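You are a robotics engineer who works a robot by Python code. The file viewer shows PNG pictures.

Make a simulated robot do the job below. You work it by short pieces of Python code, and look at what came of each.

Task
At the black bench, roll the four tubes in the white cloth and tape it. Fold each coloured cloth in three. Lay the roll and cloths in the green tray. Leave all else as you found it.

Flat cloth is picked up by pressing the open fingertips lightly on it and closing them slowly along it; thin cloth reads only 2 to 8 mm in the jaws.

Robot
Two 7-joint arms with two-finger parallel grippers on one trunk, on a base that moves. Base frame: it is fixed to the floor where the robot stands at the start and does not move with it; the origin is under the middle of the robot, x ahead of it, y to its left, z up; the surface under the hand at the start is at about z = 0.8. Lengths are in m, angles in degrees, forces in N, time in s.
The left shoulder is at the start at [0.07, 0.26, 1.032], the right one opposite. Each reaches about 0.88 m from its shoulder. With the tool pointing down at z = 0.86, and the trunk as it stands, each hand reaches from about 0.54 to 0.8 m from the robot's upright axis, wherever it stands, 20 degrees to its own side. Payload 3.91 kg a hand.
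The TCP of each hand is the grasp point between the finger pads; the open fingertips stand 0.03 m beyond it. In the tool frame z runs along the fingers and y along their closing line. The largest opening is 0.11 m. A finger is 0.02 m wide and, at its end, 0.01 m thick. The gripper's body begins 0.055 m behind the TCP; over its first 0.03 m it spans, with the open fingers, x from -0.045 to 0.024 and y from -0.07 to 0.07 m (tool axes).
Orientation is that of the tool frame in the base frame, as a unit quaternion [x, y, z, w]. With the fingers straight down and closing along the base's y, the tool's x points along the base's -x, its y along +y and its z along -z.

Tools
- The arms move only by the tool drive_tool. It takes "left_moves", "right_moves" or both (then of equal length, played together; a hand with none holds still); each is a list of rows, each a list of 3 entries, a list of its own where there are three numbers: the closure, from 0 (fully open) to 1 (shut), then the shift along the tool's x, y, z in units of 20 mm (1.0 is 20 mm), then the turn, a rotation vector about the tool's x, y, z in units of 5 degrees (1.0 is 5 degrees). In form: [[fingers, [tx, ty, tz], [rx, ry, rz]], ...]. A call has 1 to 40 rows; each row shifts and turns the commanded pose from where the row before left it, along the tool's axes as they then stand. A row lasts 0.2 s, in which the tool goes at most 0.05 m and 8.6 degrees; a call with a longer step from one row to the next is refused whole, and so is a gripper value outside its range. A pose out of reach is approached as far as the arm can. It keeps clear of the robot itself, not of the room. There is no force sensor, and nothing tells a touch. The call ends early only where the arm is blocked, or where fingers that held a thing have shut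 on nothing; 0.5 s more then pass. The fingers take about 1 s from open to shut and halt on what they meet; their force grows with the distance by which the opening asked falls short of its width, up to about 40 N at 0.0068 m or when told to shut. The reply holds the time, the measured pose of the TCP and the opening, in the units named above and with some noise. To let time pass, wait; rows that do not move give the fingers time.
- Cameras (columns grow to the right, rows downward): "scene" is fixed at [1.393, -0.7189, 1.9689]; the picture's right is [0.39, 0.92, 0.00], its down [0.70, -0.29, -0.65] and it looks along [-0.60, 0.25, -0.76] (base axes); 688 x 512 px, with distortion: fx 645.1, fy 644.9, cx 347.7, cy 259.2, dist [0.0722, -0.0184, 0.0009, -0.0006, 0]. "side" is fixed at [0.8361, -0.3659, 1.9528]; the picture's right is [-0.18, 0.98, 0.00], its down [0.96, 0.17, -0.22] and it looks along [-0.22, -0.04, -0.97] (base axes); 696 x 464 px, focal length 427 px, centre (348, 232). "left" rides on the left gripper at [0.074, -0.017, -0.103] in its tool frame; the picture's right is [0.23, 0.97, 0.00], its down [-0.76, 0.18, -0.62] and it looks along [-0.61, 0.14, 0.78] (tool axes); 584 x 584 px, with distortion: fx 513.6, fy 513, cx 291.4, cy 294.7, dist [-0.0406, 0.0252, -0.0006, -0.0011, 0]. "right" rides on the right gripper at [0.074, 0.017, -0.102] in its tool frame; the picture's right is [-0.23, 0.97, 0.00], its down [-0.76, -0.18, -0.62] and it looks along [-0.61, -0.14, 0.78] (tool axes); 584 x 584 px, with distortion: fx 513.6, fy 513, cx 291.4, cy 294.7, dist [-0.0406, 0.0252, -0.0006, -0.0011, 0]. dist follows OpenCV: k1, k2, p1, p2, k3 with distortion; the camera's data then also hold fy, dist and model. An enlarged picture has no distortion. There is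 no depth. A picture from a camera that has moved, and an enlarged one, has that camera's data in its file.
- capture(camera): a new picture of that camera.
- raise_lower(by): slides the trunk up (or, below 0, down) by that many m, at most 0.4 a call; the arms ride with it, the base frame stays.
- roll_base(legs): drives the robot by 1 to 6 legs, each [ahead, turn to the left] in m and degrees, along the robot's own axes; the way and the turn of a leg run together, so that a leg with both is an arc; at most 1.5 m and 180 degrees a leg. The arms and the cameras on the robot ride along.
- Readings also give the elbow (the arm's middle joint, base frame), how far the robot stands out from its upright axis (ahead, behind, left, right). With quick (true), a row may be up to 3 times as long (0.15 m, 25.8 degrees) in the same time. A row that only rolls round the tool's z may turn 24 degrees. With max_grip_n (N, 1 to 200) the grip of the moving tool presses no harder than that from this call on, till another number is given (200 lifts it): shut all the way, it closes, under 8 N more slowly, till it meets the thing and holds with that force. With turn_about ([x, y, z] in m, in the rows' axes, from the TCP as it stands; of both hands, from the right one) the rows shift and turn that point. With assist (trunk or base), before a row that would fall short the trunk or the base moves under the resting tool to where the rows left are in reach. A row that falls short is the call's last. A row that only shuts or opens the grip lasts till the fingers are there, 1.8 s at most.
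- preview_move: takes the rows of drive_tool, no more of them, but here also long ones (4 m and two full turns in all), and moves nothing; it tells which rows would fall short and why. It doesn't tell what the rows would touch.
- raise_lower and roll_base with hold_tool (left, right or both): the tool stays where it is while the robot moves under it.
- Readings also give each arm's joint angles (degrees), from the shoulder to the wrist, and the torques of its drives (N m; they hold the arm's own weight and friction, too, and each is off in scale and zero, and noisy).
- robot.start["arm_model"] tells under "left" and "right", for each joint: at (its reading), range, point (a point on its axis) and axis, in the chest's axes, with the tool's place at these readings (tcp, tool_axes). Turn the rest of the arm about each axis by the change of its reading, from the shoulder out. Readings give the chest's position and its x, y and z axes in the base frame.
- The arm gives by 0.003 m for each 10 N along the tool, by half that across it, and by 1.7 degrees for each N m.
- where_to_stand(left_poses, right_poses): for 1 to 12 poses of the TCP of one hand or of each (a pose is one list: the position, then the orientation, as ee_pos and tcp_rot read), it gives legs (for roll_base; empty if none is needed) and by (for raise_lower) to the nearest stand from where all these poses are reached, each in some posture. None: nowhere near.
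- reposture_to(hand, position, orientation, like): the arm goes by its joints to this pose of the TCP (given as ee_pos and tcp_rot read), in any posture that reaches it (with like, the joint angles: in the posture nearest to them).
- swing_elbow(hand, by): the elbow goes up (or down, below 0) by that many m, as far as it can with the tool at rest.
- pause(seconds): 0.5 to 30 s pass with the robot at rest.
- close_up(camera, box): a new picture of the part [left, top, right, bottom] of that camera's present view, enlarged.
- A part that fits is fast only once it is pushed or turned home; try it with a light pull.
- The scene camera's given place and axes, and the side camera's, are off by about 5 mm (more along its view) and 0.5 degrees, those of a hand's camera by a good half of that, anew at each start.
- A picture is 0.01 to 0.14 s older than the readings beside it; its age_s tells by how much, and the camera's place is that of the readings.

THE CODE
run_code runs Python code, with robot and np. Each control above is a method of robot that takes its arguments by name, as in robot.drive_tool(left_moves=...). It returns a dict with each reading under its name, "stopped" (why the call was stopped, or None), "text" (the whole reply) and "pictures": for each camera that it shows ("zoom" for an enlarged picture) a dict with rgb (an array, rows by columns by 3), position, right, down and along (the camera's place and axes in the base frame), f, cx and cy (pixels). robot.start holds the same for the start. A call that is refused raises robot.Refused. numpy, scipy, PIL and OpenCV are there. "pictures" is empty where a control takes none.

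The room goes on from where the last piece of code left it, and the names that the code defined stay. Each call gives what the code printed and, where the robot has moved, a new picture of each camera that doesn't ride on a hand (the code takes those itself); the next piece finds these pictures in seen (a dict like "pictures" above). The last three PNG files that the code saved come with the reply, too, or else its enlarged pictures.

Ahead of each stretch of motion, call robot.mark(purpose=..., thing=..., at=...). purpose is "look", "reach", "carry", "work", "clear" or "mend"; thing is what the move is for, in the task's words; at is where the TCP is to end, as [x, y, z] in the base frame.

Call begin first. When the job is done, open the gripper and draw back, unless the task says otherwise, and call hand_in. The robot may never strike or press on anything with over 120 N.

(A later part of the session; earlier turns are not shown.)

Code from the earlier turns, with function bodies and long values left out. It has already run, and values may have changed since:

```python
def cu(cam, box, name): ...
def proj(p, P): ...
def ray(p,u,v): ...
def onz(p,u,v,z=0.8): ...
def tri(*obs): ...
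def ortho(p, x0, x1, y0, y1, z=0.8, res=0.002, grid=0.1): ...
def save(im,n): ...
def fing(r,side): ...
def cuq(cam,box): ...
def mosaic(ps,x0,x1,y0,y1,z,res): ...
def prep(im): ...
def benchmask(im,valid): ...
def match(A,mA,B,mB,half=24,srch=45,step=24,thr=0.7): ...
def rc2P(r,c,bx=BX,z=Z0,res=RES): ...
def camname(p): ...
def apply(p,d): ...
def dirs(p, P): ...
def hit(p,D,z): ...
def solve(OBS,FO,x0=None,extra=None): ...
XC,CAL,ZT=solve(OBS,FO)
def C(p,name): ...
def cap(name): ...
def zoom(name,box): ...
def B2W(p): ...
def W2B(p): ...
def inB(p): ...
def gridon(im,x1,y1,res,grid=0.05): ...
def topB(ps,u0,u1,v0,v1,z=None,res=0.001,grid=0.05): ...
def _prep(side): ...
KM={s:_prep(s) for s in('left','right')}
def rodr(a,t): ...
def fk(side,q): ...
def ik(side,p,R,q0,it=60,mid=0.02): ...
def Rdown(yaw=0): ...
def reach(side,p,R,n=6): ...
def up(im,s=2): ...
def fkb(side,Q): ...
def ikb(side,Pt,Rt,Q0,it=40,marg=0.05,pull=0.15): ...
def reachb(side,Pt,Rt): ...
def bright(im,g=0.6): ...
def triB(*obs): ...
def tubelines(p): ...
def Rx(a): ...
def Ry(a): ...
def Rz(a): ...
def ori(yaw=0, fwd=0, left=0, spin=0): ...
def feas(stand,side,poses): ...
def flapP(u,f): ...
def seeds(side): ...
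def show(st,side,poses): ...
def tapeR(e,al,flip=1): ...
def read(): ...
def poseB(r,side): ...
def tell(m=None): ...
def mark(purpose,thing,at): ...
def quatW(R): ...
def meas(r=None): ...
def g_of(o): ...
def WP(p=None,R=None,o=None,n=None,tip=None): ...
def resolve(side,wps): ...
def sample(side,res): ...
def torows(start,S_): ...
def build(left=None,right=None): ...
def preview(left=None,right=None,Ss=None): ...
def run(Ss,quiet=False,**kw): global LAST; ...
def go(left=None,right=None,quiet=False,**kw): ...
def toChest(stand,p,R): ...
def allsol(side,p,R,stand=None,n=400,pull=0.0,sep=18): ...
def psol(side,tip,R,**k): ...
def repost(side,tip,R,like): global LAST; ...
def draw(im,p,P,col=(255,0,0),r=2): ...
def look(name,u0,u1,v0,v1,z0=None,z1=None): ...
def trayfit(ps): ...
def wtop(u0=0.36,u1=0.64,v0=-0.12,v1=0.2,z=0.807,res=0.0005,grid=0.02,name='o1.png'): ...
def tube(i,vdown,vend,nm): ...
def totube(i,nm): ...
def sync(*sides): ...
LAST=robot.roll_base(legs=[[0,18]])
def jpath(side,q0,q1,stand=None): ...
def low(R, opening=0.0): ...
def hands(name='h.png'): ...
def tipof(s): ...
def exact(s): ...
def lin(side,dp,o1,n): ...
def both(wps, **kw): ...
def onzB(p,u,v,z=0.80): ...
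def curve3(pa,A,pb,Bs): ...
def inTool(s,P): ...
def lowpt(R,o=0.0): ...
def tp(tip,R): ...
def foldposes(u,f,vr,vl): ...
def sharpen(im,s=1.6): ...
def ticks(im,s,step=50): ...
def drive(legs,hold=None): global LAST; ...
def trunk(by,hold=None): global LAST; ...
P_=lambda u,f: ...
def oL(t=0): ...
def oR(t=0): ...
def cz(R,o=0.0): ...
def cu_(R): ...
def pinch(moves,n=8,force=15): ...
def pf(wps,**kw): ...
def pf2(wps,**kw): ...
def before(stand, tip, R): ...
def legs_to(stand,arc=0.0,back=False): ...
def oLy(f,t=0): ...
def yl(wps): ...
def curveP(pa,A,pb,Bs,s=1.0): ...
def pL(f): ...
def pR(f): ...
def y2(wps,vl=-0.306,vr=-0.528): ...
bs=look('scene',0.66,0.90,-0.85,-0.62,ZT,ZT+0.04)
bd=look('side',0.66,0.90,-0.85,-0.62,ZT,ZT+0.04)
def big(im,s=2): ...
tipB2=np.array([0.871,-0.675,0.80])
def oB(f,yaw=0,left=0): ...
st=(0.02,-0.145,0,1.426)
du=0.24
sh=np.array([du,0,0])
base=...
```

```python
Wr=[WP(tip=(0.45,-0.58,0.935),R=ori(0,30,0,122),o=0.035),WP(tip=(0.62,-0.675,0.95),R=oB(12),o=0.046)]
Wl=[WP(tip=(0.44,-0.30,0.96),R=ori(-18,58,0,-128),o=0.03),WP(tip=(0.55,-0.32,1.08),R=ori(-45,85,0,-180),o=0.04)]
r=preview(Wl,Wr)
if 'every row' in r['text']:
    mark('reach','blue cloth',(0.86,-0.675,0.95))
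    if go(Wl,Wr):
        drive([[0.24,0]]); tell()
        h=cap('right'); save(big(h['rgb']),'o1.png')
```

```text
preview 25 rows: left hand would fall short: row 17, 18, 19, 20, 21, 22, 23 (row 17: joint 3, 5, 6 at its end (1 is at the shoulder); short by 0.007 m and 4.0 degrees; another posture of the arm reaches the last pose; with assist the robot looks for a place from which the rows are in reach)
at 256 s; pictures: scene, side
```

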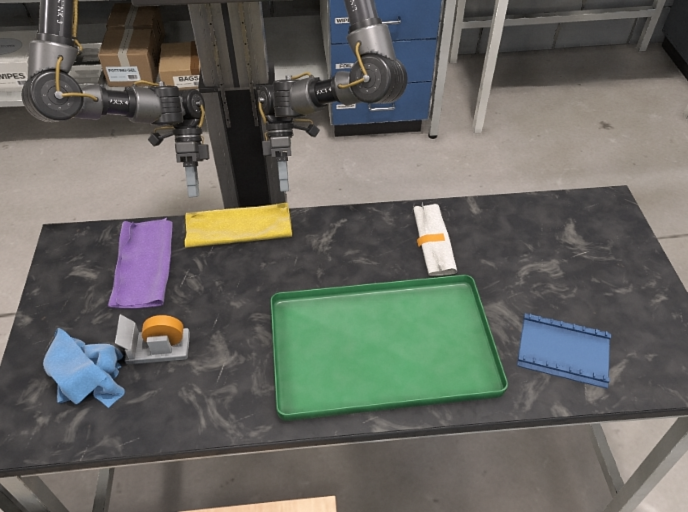

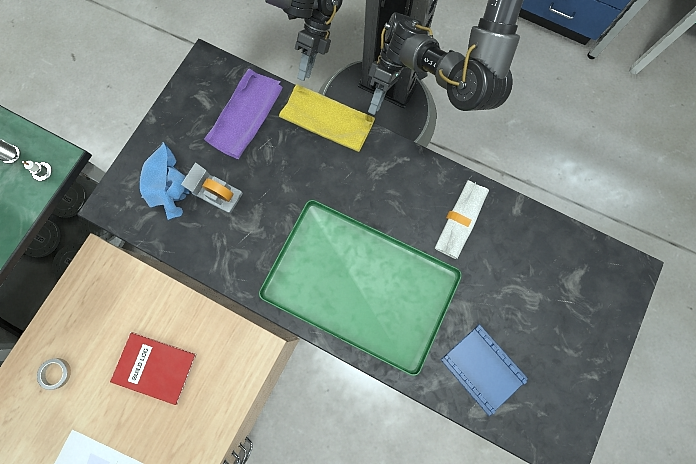

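```python
for R in (ori(-45,85,0,-180),ori(-45,60,0,-180),ori(-80,80,0,-180),ori(-80,60,0,-180)):
    print('pose'); psol('left',(0.58,-0.36,1.05),R)
for yaw,f in ((-45,60),(-45,70),(-70,60),(-70,75),(-20,60),(-20,75)):
    Wl=[WP(tip=(0.48,-0.30,0.96),R=ori(yaw*0.3,40,0,-140),o=0.03),WP(tip=(0.60,-0.34,1.05),R=ori(yaw,f,0,-180),o=0.04)]
    print(yaw,f,end=' '); preview(Wl)
```

```text
pose
    [  66.   27. -141.   95.   65.  -19. -116.] margin 6 elbow [ 0.39 -0.01  1.26]
    [  57.   34. -122.   97.   51.  -12. -122.] margin 25 elbow [0.35 0.02 1.23]
    [  46.   37. -102.   98.   38.   -8. -129.] margin 43 elbow [0.31 0.04 1.2 ]
    [  35.   38.  -84.   99.   26.   -5. -135.] margin 37 elbow [0.28 0.04 1.17]
    [  25.   35.  -65.  100.   13.   -4. -142.] margin 30 elbow [0.24 0.03 1.14]
    [  14.   29.  -45.  100.   -4.   -3. -150.] margin 22 elbow [ 0.19 -0.    1.1 ]
    [   7.   19.  -25.  100.  -21.   -5. -158.] margin 13 elbow [ 0.16 -0.05  1.07]
    [   3.    7.   -7.   98.  -40.   -9. -168.] margin 4 elbow [ 0.14 -0.12  1.05]
pose
    [  79.   33. -130.  110.   21.  -33. -100.] margin 16 elbow [0.41 0.02 1.34]
    [  68.   38. -112.  110.   10.  -32. -106.] margin 34 elbow [0.38 0.04 1.3 ]
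    [  50.   40.  -84.  110.   -6.  -32. -115.] margin 34 elbow [0.33 0.05 1.23]
    [  38.   37.  -65.  110.  -17.  -33. -122.] margin 34 elbow [0.29 0.04 1.18]
    [  27.   31.  -46.  109.  -29.  -35. -129.] margin 34 elbow [0.26 0.01 1.14]
    [  18.   22.  -27.  109.  -42.  -38. -137.] margin 35 elbow [ 0.22 -0.04  1.1 ]
    [  13.    9.   -9.  107.  -57.  -43. -145.] margin 26 elbow [ 0.2  -0.11  1.07]
    [  12.   -6.    9.  106.  -72.  -49. -154.] margin 12 elbow [ 0.2  -0.2   1.06]
pose
    [  72.   30. -136.   77.   43.   27. -100.] margin 10 elbow [0.4 0.  1.3]
    [  66.   35. -118.   80.   24.   31. -111.] margin 29 elbow [0.38 0.03 1.28]
    [  58.   37.  -99.   81.    6.   33. -122.] margin 48 elbow [0.36 0.04 1.25]
    [  49.   37.  -80.   80.  -12.   33. -133.] margin 39 elbow [0.33 0.04 1.22]
    [  41.   34.  -60.   79.  -32.   30. -145.] margin 27 elbow [0.31 0.03 1.19]
    [  34.   28.  -41.   75.  -51.   24. -156.] margin 16 elbow [ 0.3  -0.    1.16]
    [  30.   21.  -22.   71.  -68.   15. -166.] margin 6 elbow [ 0.29 -0.04  1.13]
pose
    [  85.   31. -135.   90.   15.   15. -105.] margin 11 elbow [0.42 0.01 1.38]
    [  77.   36. -116.   91.   -2.   16. -114.] margin 30 elbow [0.4  0.04 1.34]
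    [  66.   38.  -96.   90.  -18.   15. -122.] margin 49 elbow [0.38 0.05 1.3 ]
    [  56.   37.  -76.   89.  -33.   12. -130.] margin 41 elbow [0.36 0.04 1.25]
    [  47.   34.  -58.   87.  -47.    8. -138.] margin 34 elbow [0.34 0.03 1.22]
    [  40.   28.  -40.   85.  -62.    1. -145.] margin 22 elbow [ 0.33 -0.    1.18]
    [  34.   20.  -21.   81.  -77.   -9. -153.] margin 7 elbow [ 0.32 -0.05  1.15]
-45 60 preview 25 rows: every row is in reach
-45 70 preview 26 rows: every row is in reach
-70 60 preview 29 rows: every row is in reach
-70 75 preview 30 rows: every row is in reach
-20 60 preview 22 rows: every row is in reach
-20 75 preview 23 rows: left hand would fall short: row 18, 19, 20, 21 (row 18: joint 3 at its end (1 is at the shoulder); short by 0.012 m and 7.0 degrees; another posture of the arm reaches the last pose; with assist the robot looks for a place from which the rows are in reach)
at 256 s; pictures: scene, side
```

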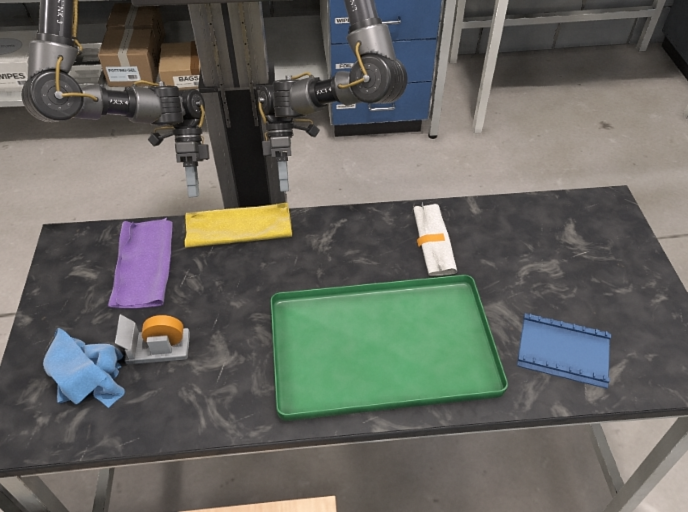

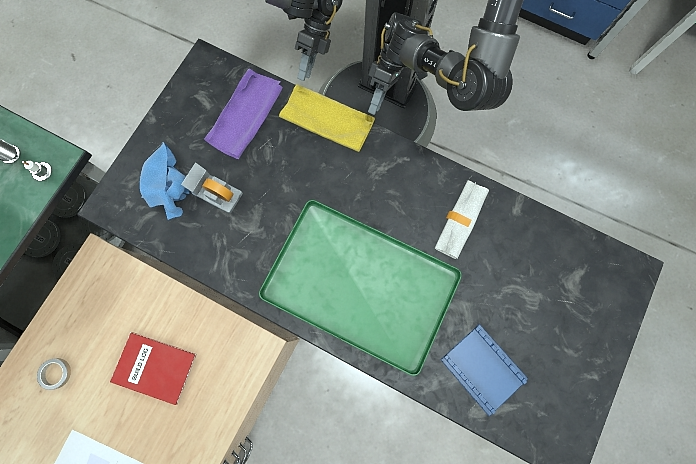

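```python
Wr=[WP(tip=(0.46,-0.585,0.93),R=ori(0,28,0,128),o=0.035),WP(tip=(0.62,-0.675,0.95),R=oB(12),o=0.046)]
Wl=[WP(tip=(0.48,-0.30,0.96),R=ori(-18,40,0,-140),o=0.03),WP(tip=(0.59,-0.32,1.06),R=ori(-60,72,0,-180),o=0.04)]
r=preview(Wl,Wr)
if 'every row' in r['text']:
    mark('reach','blue cloth',(0.86,-0.675,0.95))
    if go(Wl,Wr):
        drive([[0.24,0]]); tell()
        h=cap('right'); save(big(h['rgb']),'o1.png')
```

```text
preview 29 rows: every row is in reach
left tip [ 0.5915 -0.3196  1.0593] err mm [ 1.5  0.4 -0.8] deg 0.3 open 0.0403 q [  72.   42. -124.   98.   25.    1. -110.] tq [22.6  0.9  3.8  3.3  1.4  0.5 -0.3]
right tip [ 0.6208 -0.6747  0.9484] err mm [ 0.9  0.3 -1.5] deg 0.3 open 0.0464 q [  31.   -2.   17.   75.  -69.  -98. -126.] tq [17.7  1.5 -0.8  6.3  0.2  0.2  0. ]
left tcp [ 0.8157 -0.2937  1.0692] tip [ 0.8301 -0.3184  1.06  ] z [ 0.48 -0.82 -0.31] y [-0.86 -0.5   0.  ] open 0.0403 q [  72.   42. -124.   98.   25.    1. -110.]
right tcp [ 0.8541 -0.6735  0.9789] tip [ 0.8602 -0.6735  0.9495] z [ 0.2  -0.   -0.98] y [-0. -1.  0.] open 0.0464 q [  31.   -2.   17.   75.  -69.  -98. -126.]
stand [ 0.257 -0.425  0.129  1.426] t 264.4
at 264 s; pictures: scene, side, o1.png
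```

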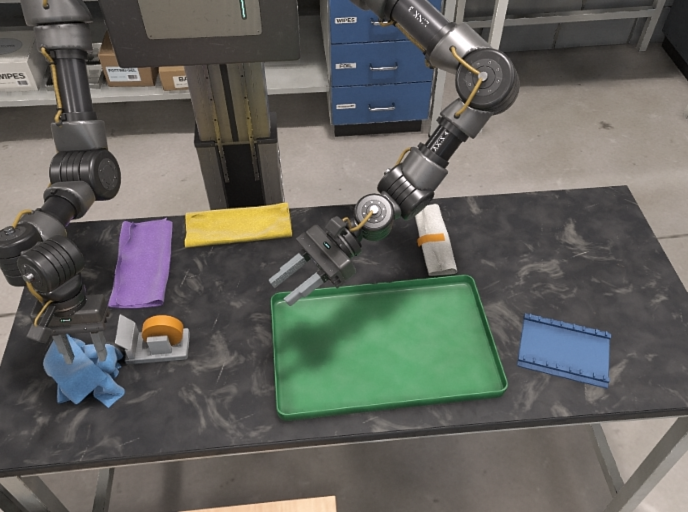

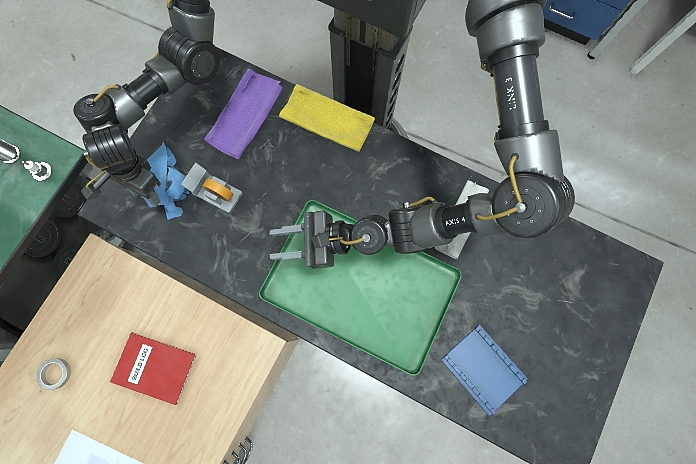

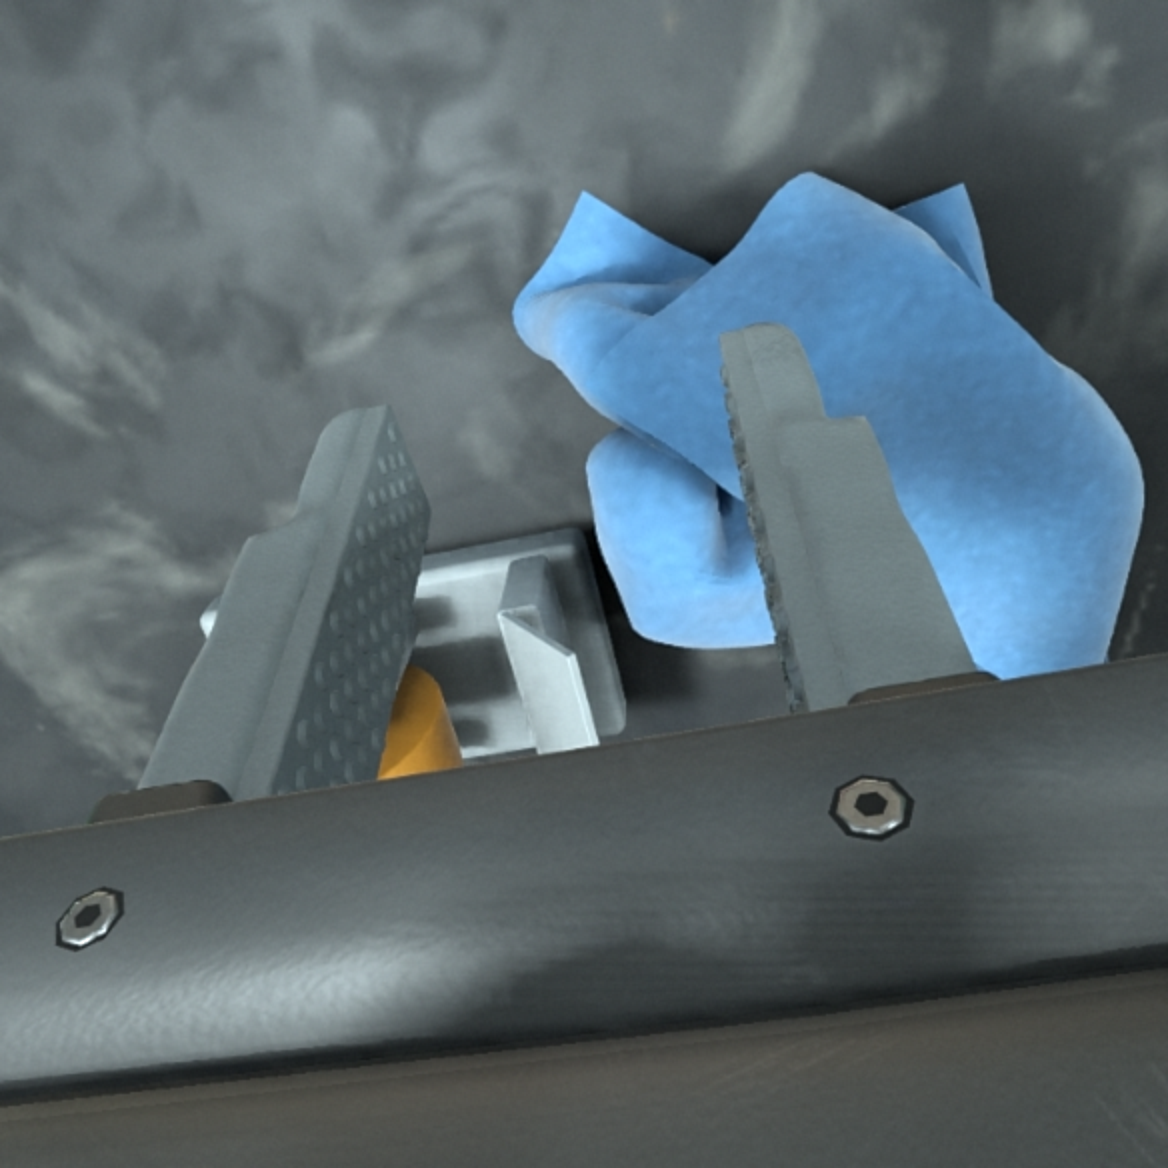

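```python
for k,px in {'B2':(583,191),'ledge':(562,238),'ledge2':(530,280),'redge':(650,232),'redge2':(712,263),'F2':(963,183)}.items(): print(k,onzB(h,px[0]/2,px[1]/2,0.8005))
print(triB((h,583/2,191/2),(bs,935/2,858/2),(bd,720/2,802/2)))
hz=zoom('right',[240,70,380,210]); save(big(hz['rgb']),'o1.png')
save(topB([hz],0.82,0.90,-0.73,-0.63,z=0.8005,res=0.00015,grid=0.01),'o2.png')
print(W2B(LAST['right_elbow']),cz(oB(5)),lowpt(oB(5)))
preview(right=[WP(tip=(0.873,-0.675,0.87),R=oB(6)),WP(tip=(0.871,-0.675,0.798),R=oB(5)),WP(tip=(0.87,-0.69,0.92),R=oB(25)),WP(tip=(0.89,-0.71,1.08),R=oB(65,10)),WP(tip=(0.92,-0.66,1.32),R=oB(90,20))])
```

```text
B2 [ 0.8777 -0.6755  0.8005]
ledge [ 0.867  -0.6672  0.8005]
ledge2 [ 0.8579 -0.6558  0.8005]
redge [ 0.8634 -0.6911  0.8005]
redge2 [ 0.8517 -0.7062  0.8005]
F2 [ 0.8583 -0.7748  0.8005]
(array([ 0.8791, -0.6756,  0.7979]), [0.0016, 0.0005, 0.0012])
[ 0.5488 -0.6767  1.117 ] 0.7996715574274765 [-0.01    0.     -0.0009]
preview 27 rows: every row is in reach
at 264 s; pictures: scene, side, o1.png, o2.png
```

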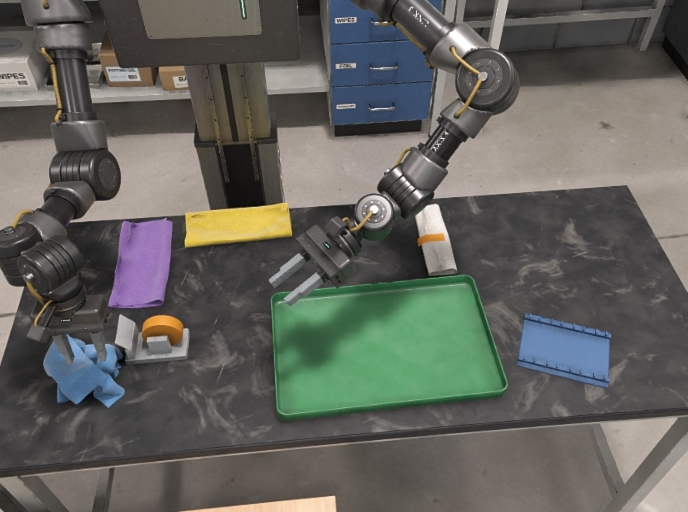

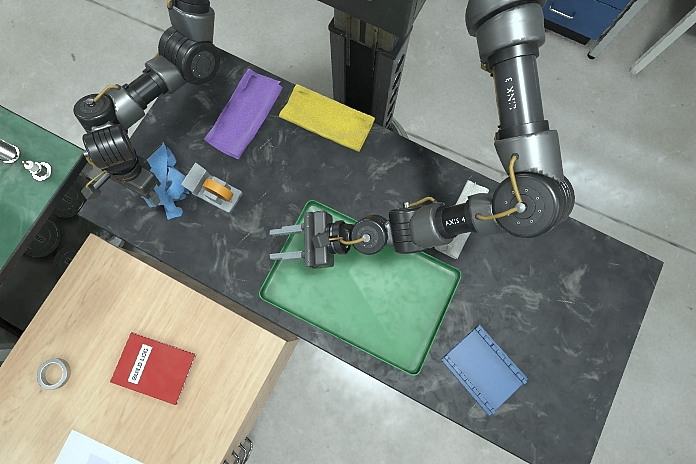

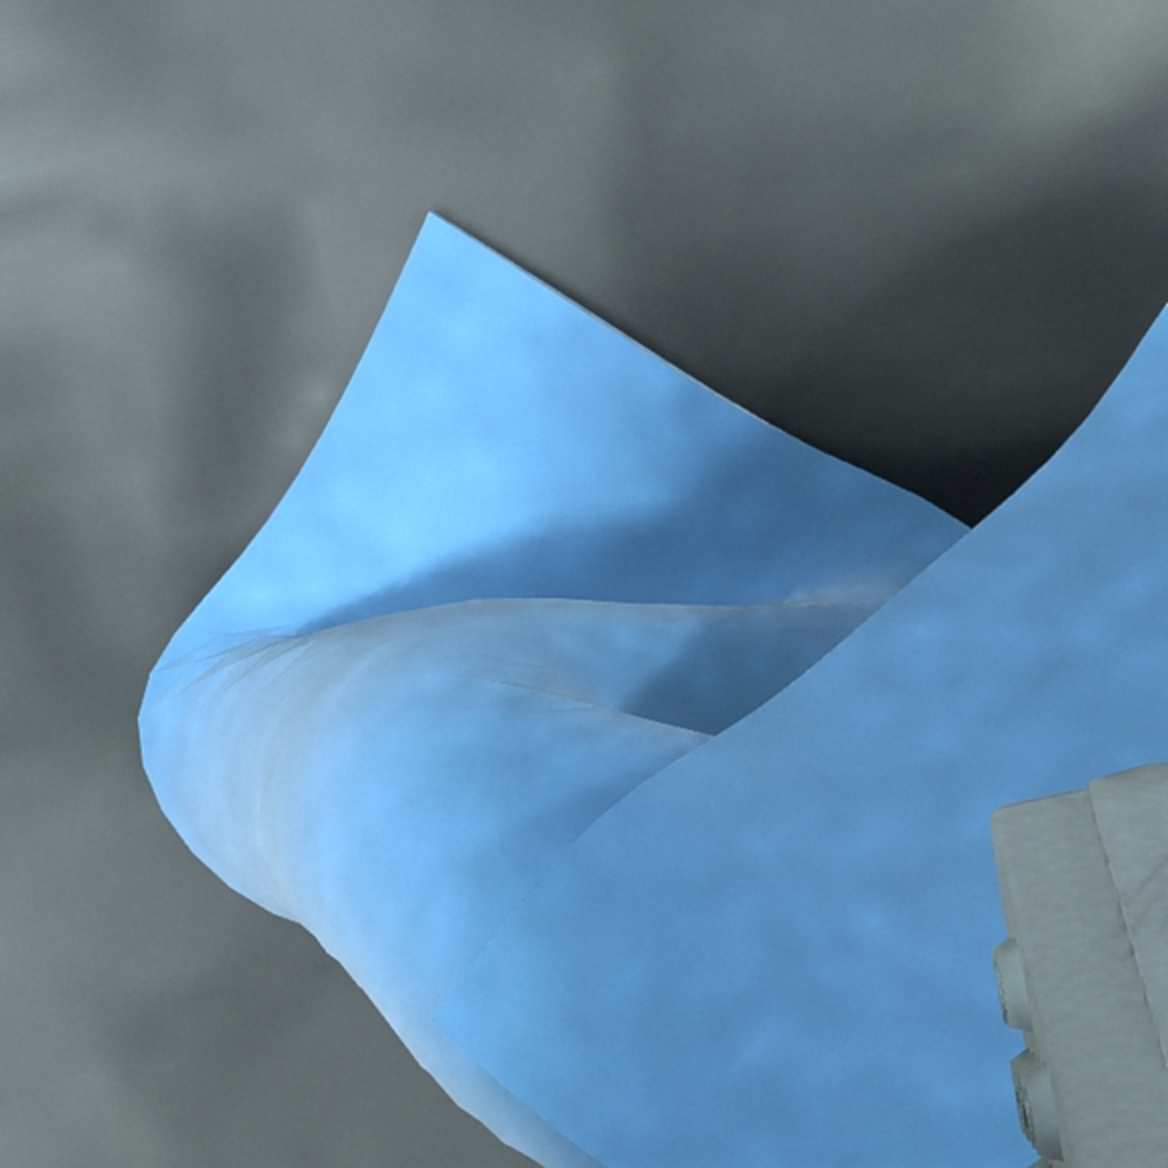

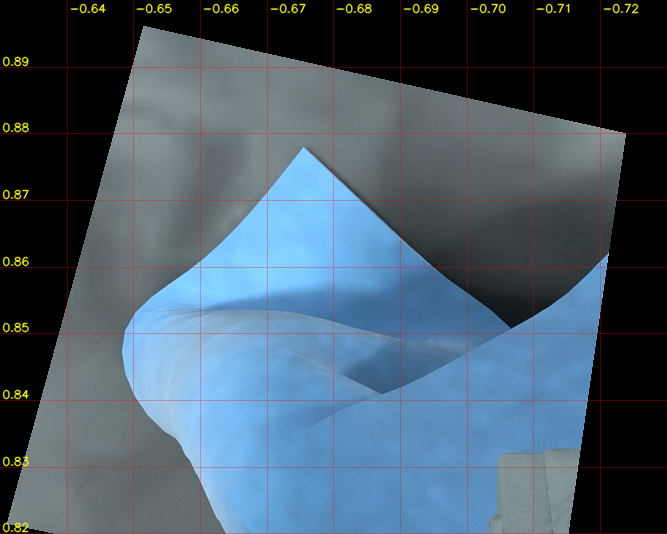

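```python
mark('reach','blue cloth',(0.865,-0.677,0.828))
go(right=[WP(tip=(0.880,-0.677,0.87),R=oB(6),o=0.048,n=4),WP(tip=(0.879,-0.677,0.815),R=oB(5),n=3),WP(tip=(0.8685,-0.677,0.804),R=oB(5),n=2),WP(tip=(0.8675,-0.677,0.7982),R=oB(5),n=2)])
h=cap('right'); save(big(h['rgb'][:400]),'o1.png')
```

```text
right tip [ 0.8686 -0.6771  0.7995] err mm [ 1.  -0.2  1.3] deg 0.2 open 0.0464 q [  39.    9.  -19.   36.  -37.  -61. -135.] tq [18.1  2.3  1.4  4.3  0.2  0.3 -0.2]
at 267 s; pictures: scene, side, o1.png
```

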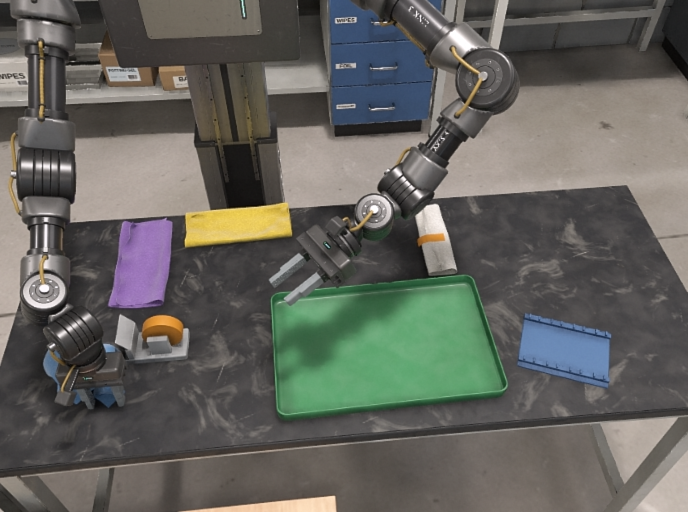

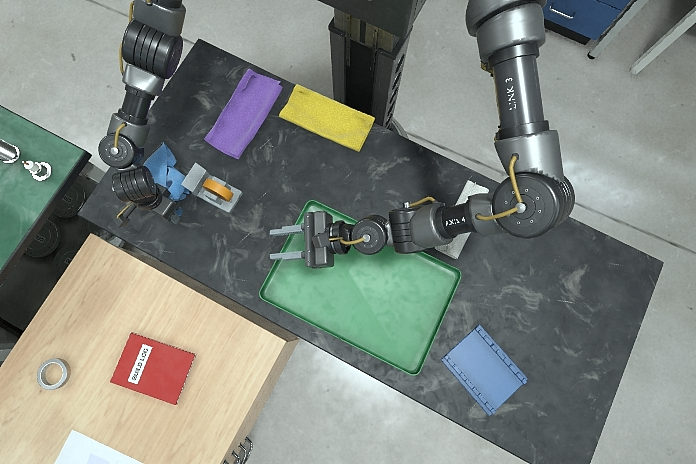

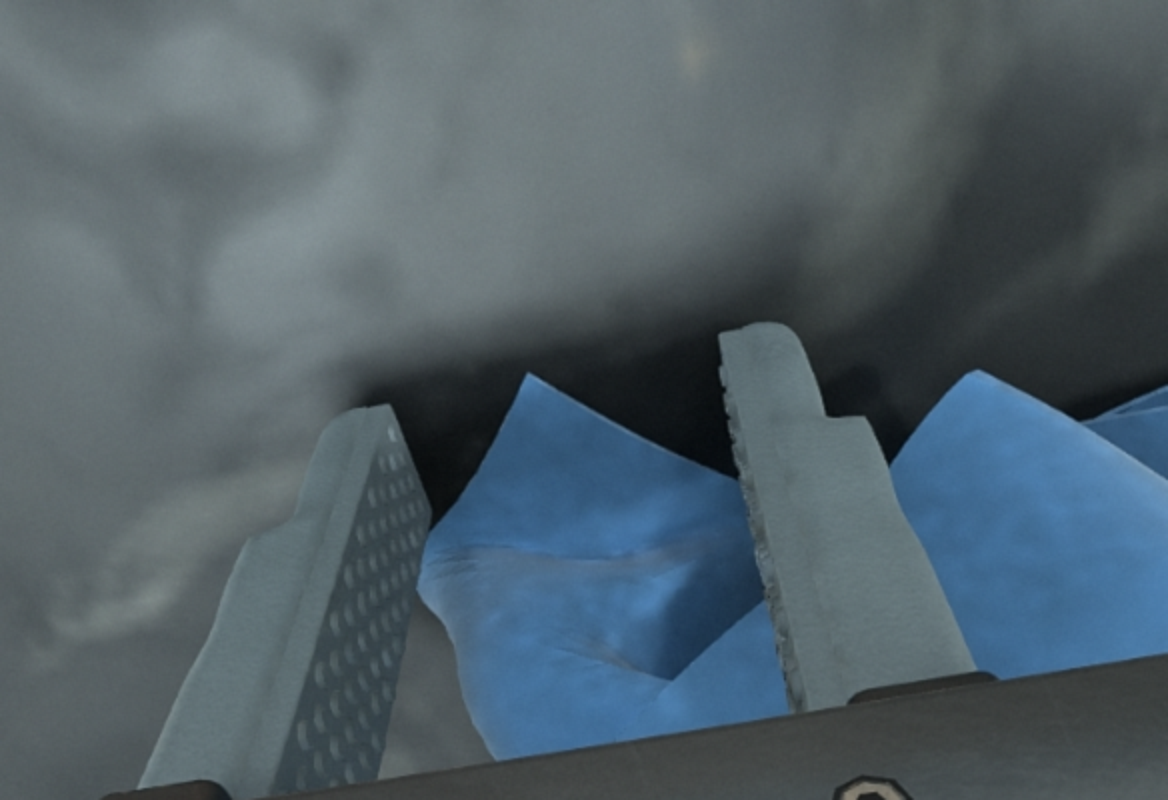

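```python
mark('reach','blue cloth',(0.863,-0.677,0.828))
print(pinch({'right':[-0.002,0,-0.0003]},n=8,force=15))
h=cap('right'); save(big(h['rgb'][:400]),'o1.png')
z1=look('scene',0.82,0.90,-0.73,-0.63,ZT,ZT+0.05); save(z1['rgb'],'o2.png')
```

```text
right tip [ 0.8667 -0.6768  0.7995] err mm [1.3 0.1 1.6] deg 0.2 open 0.0019 q [  38.    9.  -19.   36.  -38.  -61. -134.] tq [16.   3.   1.6  3.8 -0.1 -0.1 -0. ]
{'right': 0.0019}
at 278 s; pictures: scene, side, o1.png, o2.png
```

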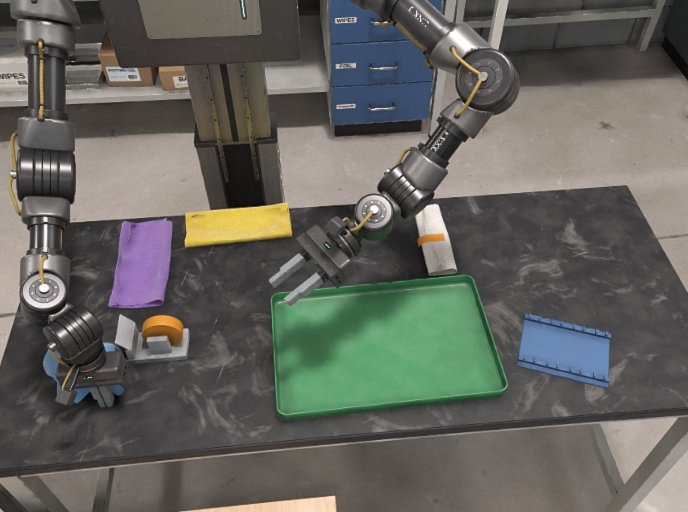

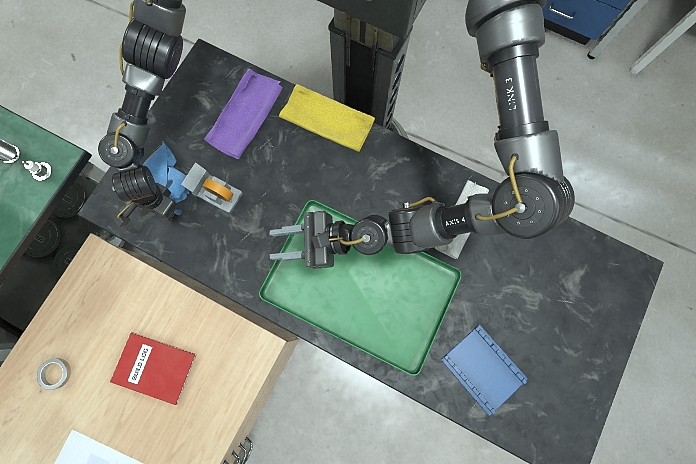

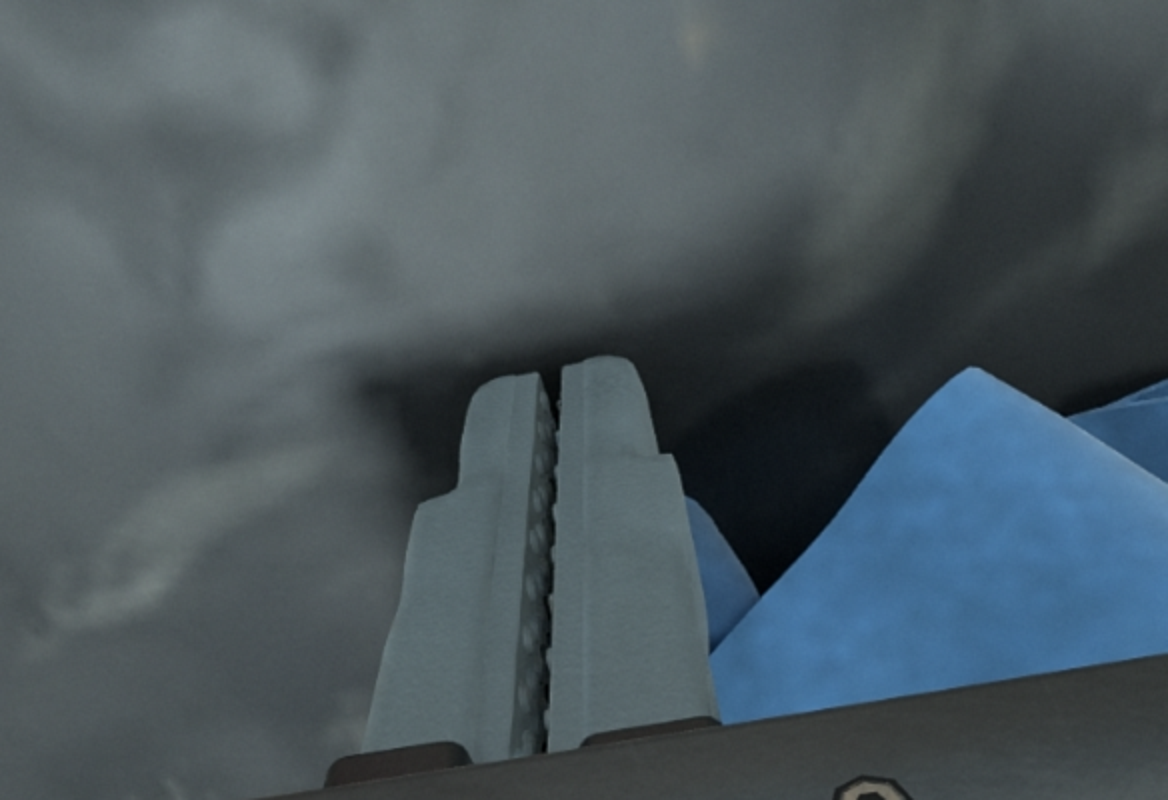

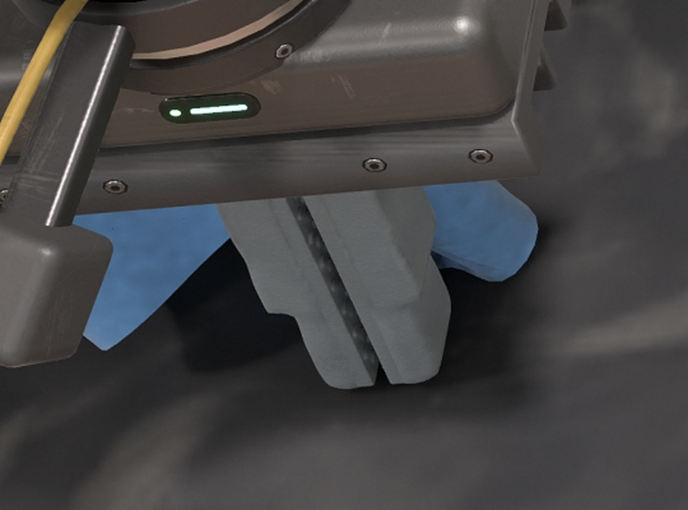

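```python
mark('carry','blue cloth',(0.89,-0.67,1.32))
go(right=[WP(tip=(0.866,-0.685,0.86),R=oB(12),n=4),WP(tip=(0.865,-0.70,0.95),R=oB(32),n=4)])
h=cap('right'); save(big(h['rgb'][:400]),'o1.png')
z1=look('scene',0.70,0.90,-0.80,-0.63,ZT,0.98); z2=look('side',0.70,0.90,-0.80,-0.63,ZT,0.98); save(np.vstack([z1['rgb'][:,:688],z2['rgb'][:,:688]]),'o2.png')
```

```text
right tip [ 0.8653 -0.7002  0.9493] err mm [ 0.4 -0.3 -0.6] deg 0.1 open 0.0019 q [  19.   17.   -9.   93.  -48.  -70. -121.] tq [15.1  5.1  4.1  5.5  0.9  0.4 -0.1]
at 280 s; pictures: scene, side, o1.png, o2.png
```

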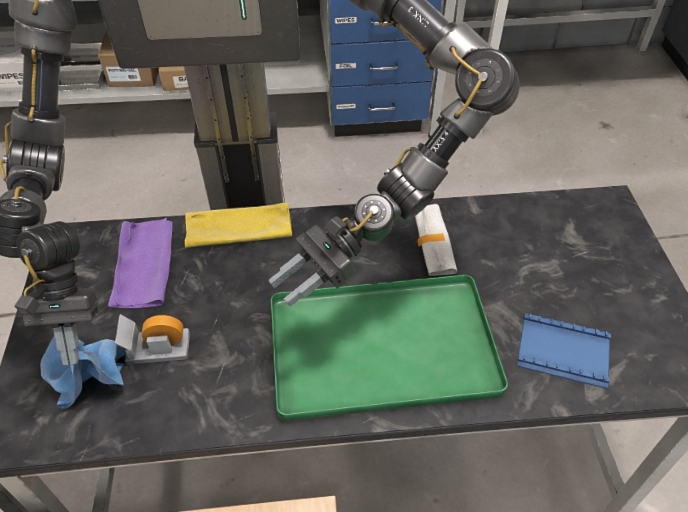

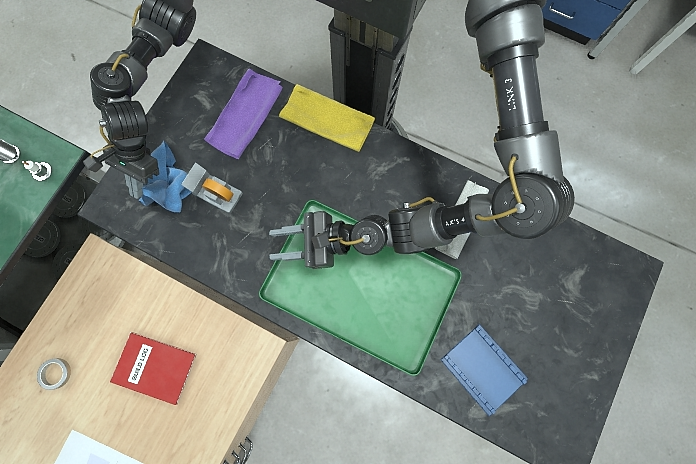

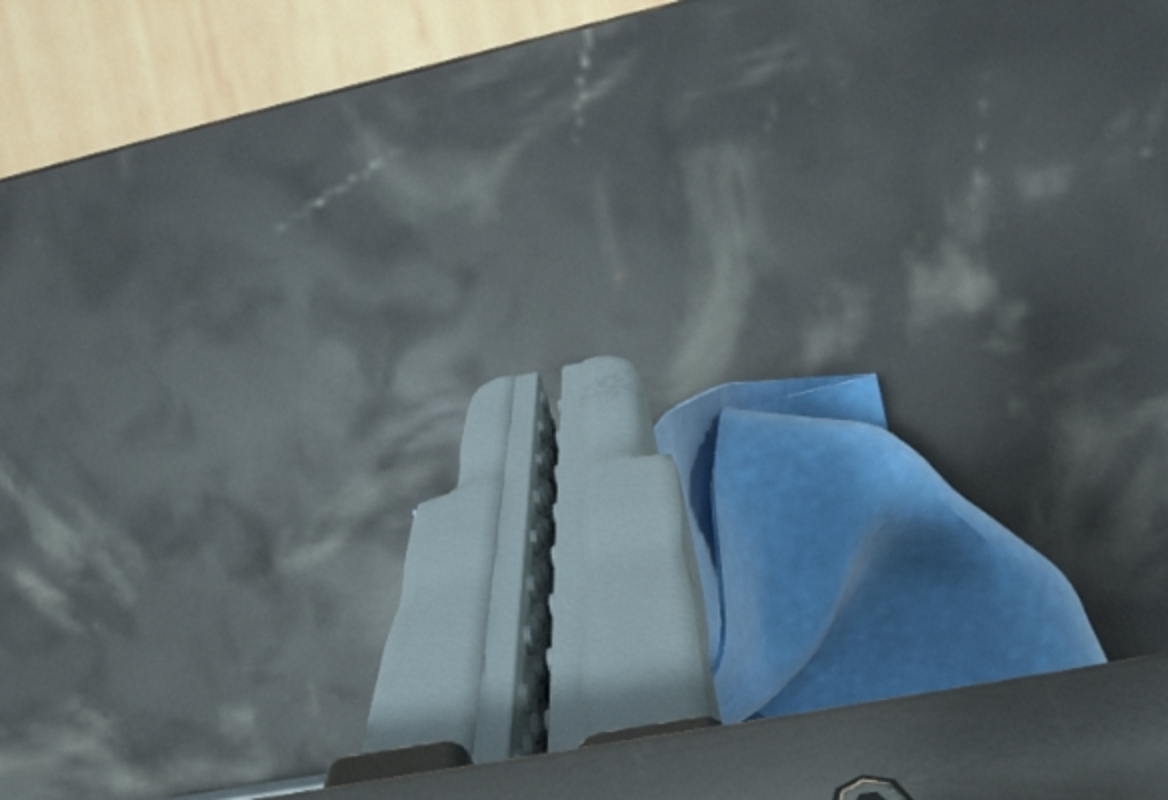

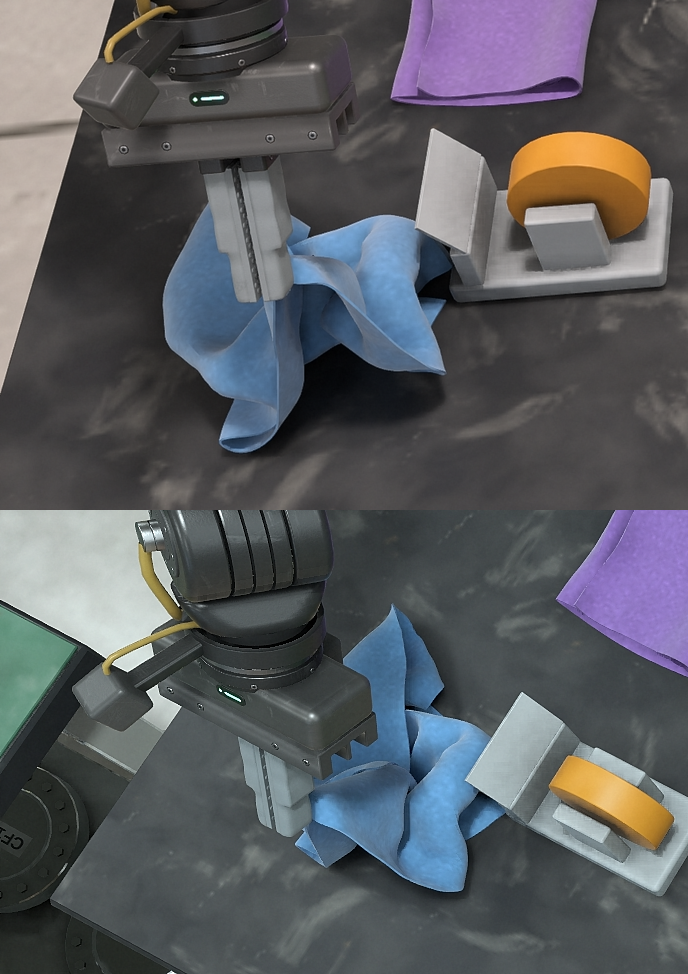

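```python
Wr=[WP(tip=(0.885,-0.725,1.08),R=oB(62,8),n=7),WP(tip=(0.92,-0.68,1.32),R=oB(88,20),n=10)]
r=preview(right=Wr)
if 'every row' in r['text']: go(right=Wr)
import time
def hang(t,dz=0.47,w=0.13,name='o1.png',s=1):
    a=look('scene',t[0]-w,t[0]+w,t[1]-w,t[1]+w,t[2]-dz,t[2]+0.02); b=look('side',t[0]-w,t[0]+w,t[1]-w,t[1]+w,t[2]-dz,t[2]+0.02)
    return a,b
time.sleep(2)
a,b=hang(tipof('right')); save(big(a['rgb']),'o1.png'); save(big(b['rgb']),'o2.png'); h=cap('left'); save(h['rgb'],'o3.png')
```

```text
preview 17 rows: every row is in reach
right tip [ 0.921  -0.6798  1.3196] err mm [ 1.   0.1 -0.4] deg 0.3 open 0.0019 q [  27.   34.   -9.  119.  -31.  -37. -124.] tq [14.2  8.7  6.2  4.3  1.9  0.8 -0.2]
at 288 s; pictures: scene, side, o1.png, o2.png, o3.png
```

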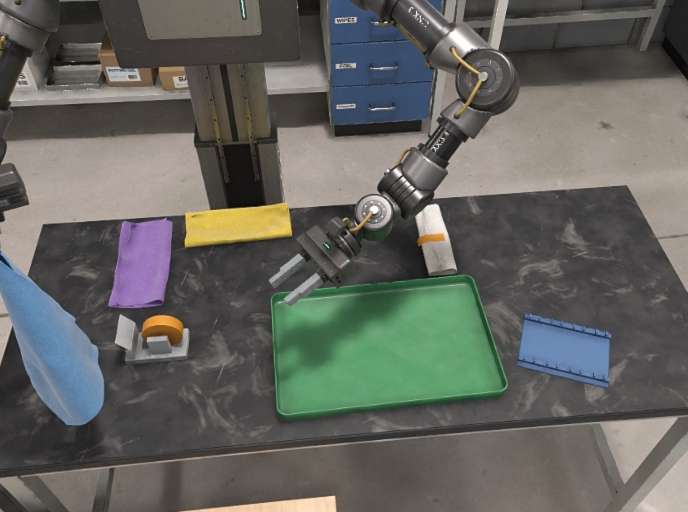

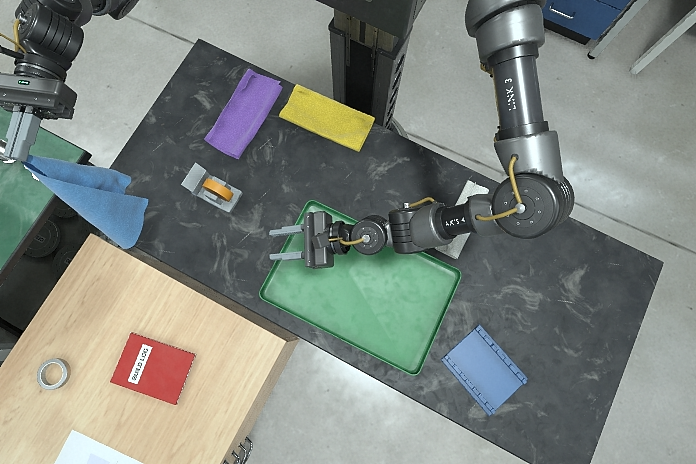

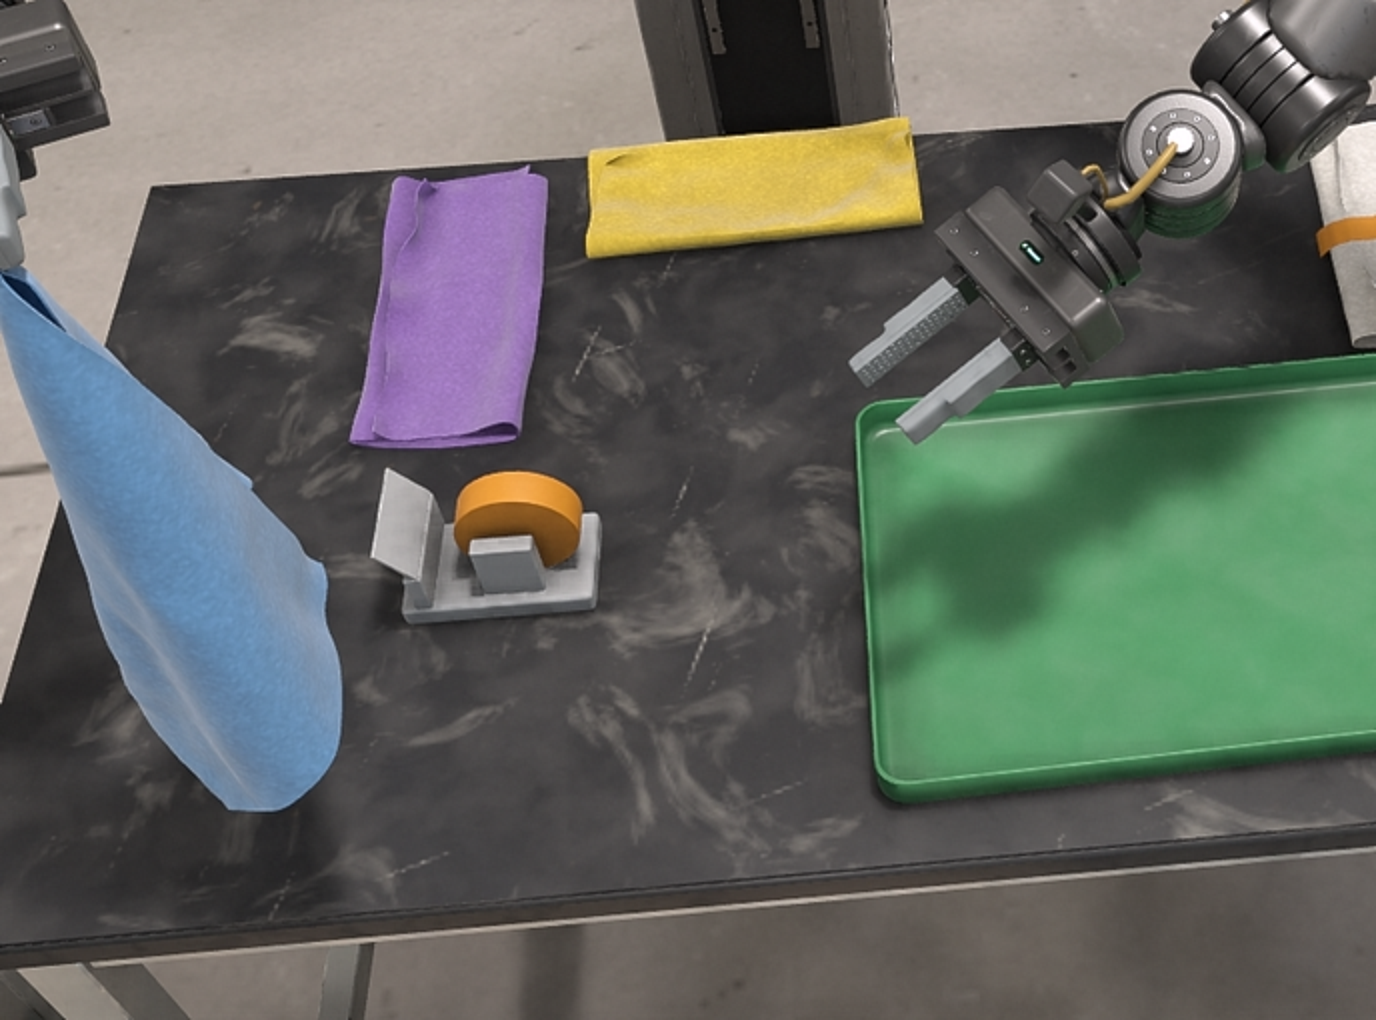

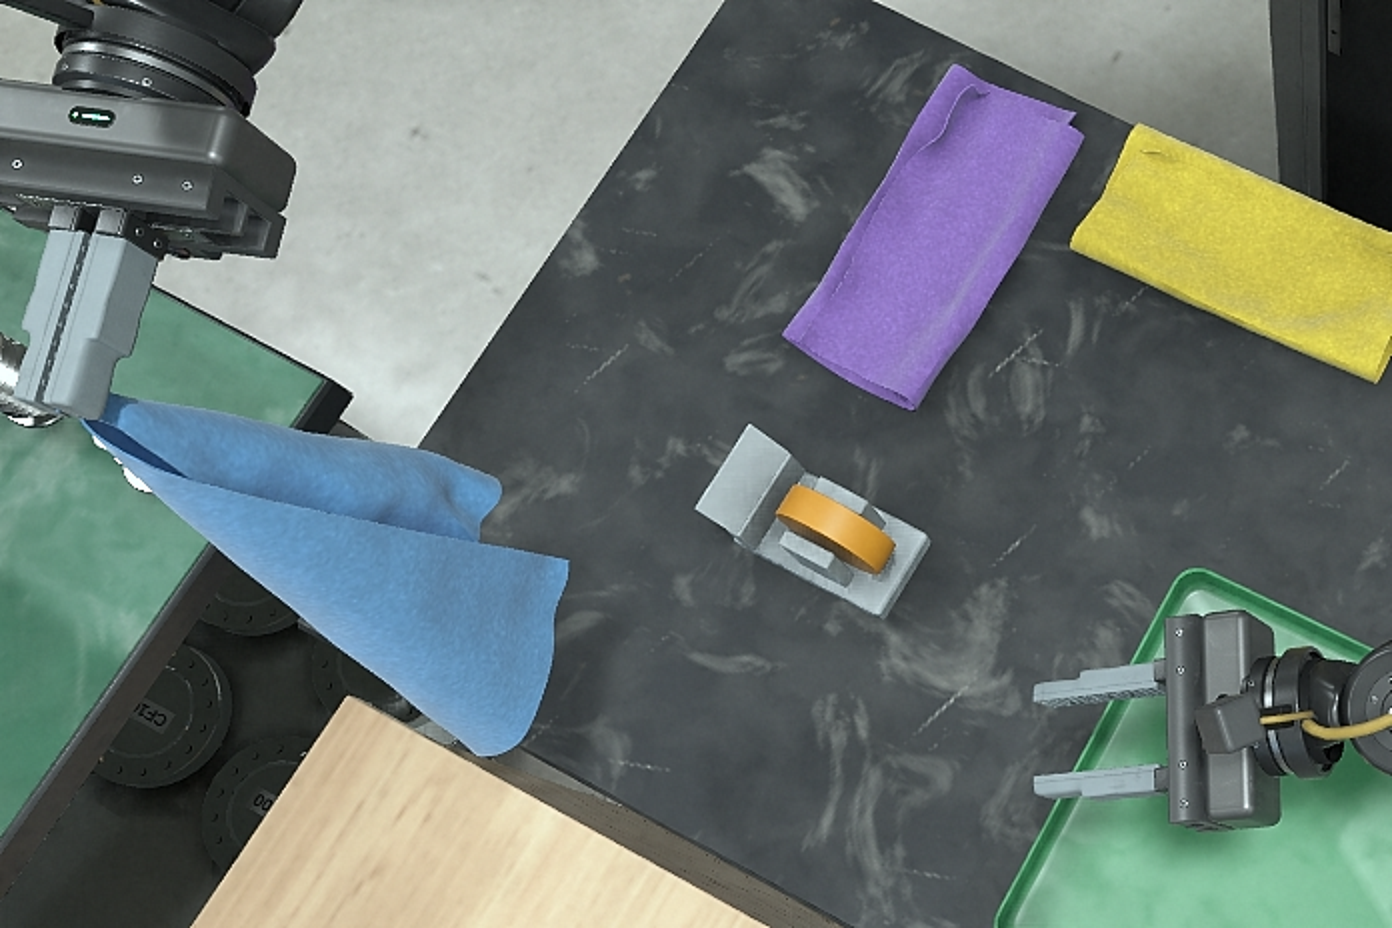

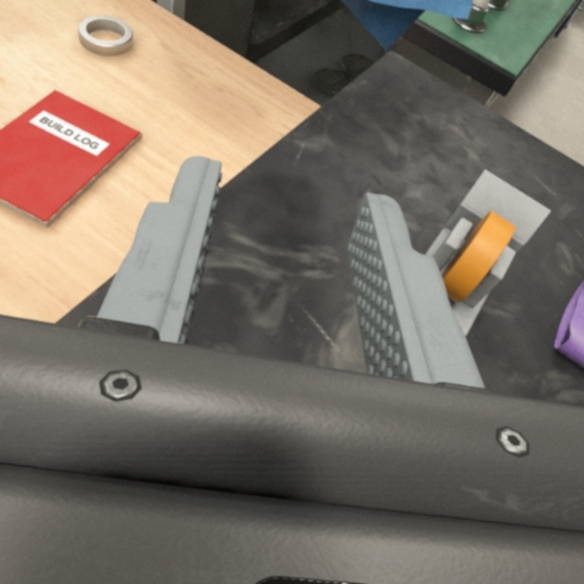

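```python
print(triB((a,322/2,562/2),(b,568/2,560/2)), triB((a,251/2,485/2),(b,482/2,520/2)),triB((a,251/2,485/2),(b,500/2,485/2)))
ims=[];ims2=[]
for k in range(3):
    za=zoom('scene',[0,270,150,430]); zb=zoom('side',[70,150,170,255]); ims.append(za); ims2.append(zb); time.sleep(0.4)
save(np.hstack([x['rgb'] for x in ims]),'o1.png'); save(np.hstack([x['rgb'] for x in ims2]),'o2.png')
hr=cap('right'); hl=zoom('left',[320,0,500,100]); save(np.hstack([hr['rgb'],hl['rgb']]),'o3.png')
```

```text
(array([ 0.8631, -0.6441,  0.9944]), [0.0022, 0.0022]) (array([ 0.8691, -0.6546,  1.0777]), [0.0003, 0.0003]) (array([ 0.8464, -0.6703,  1.0508]), [0.0035, 0.0035])
at 288 s; pictures: o3.png
```

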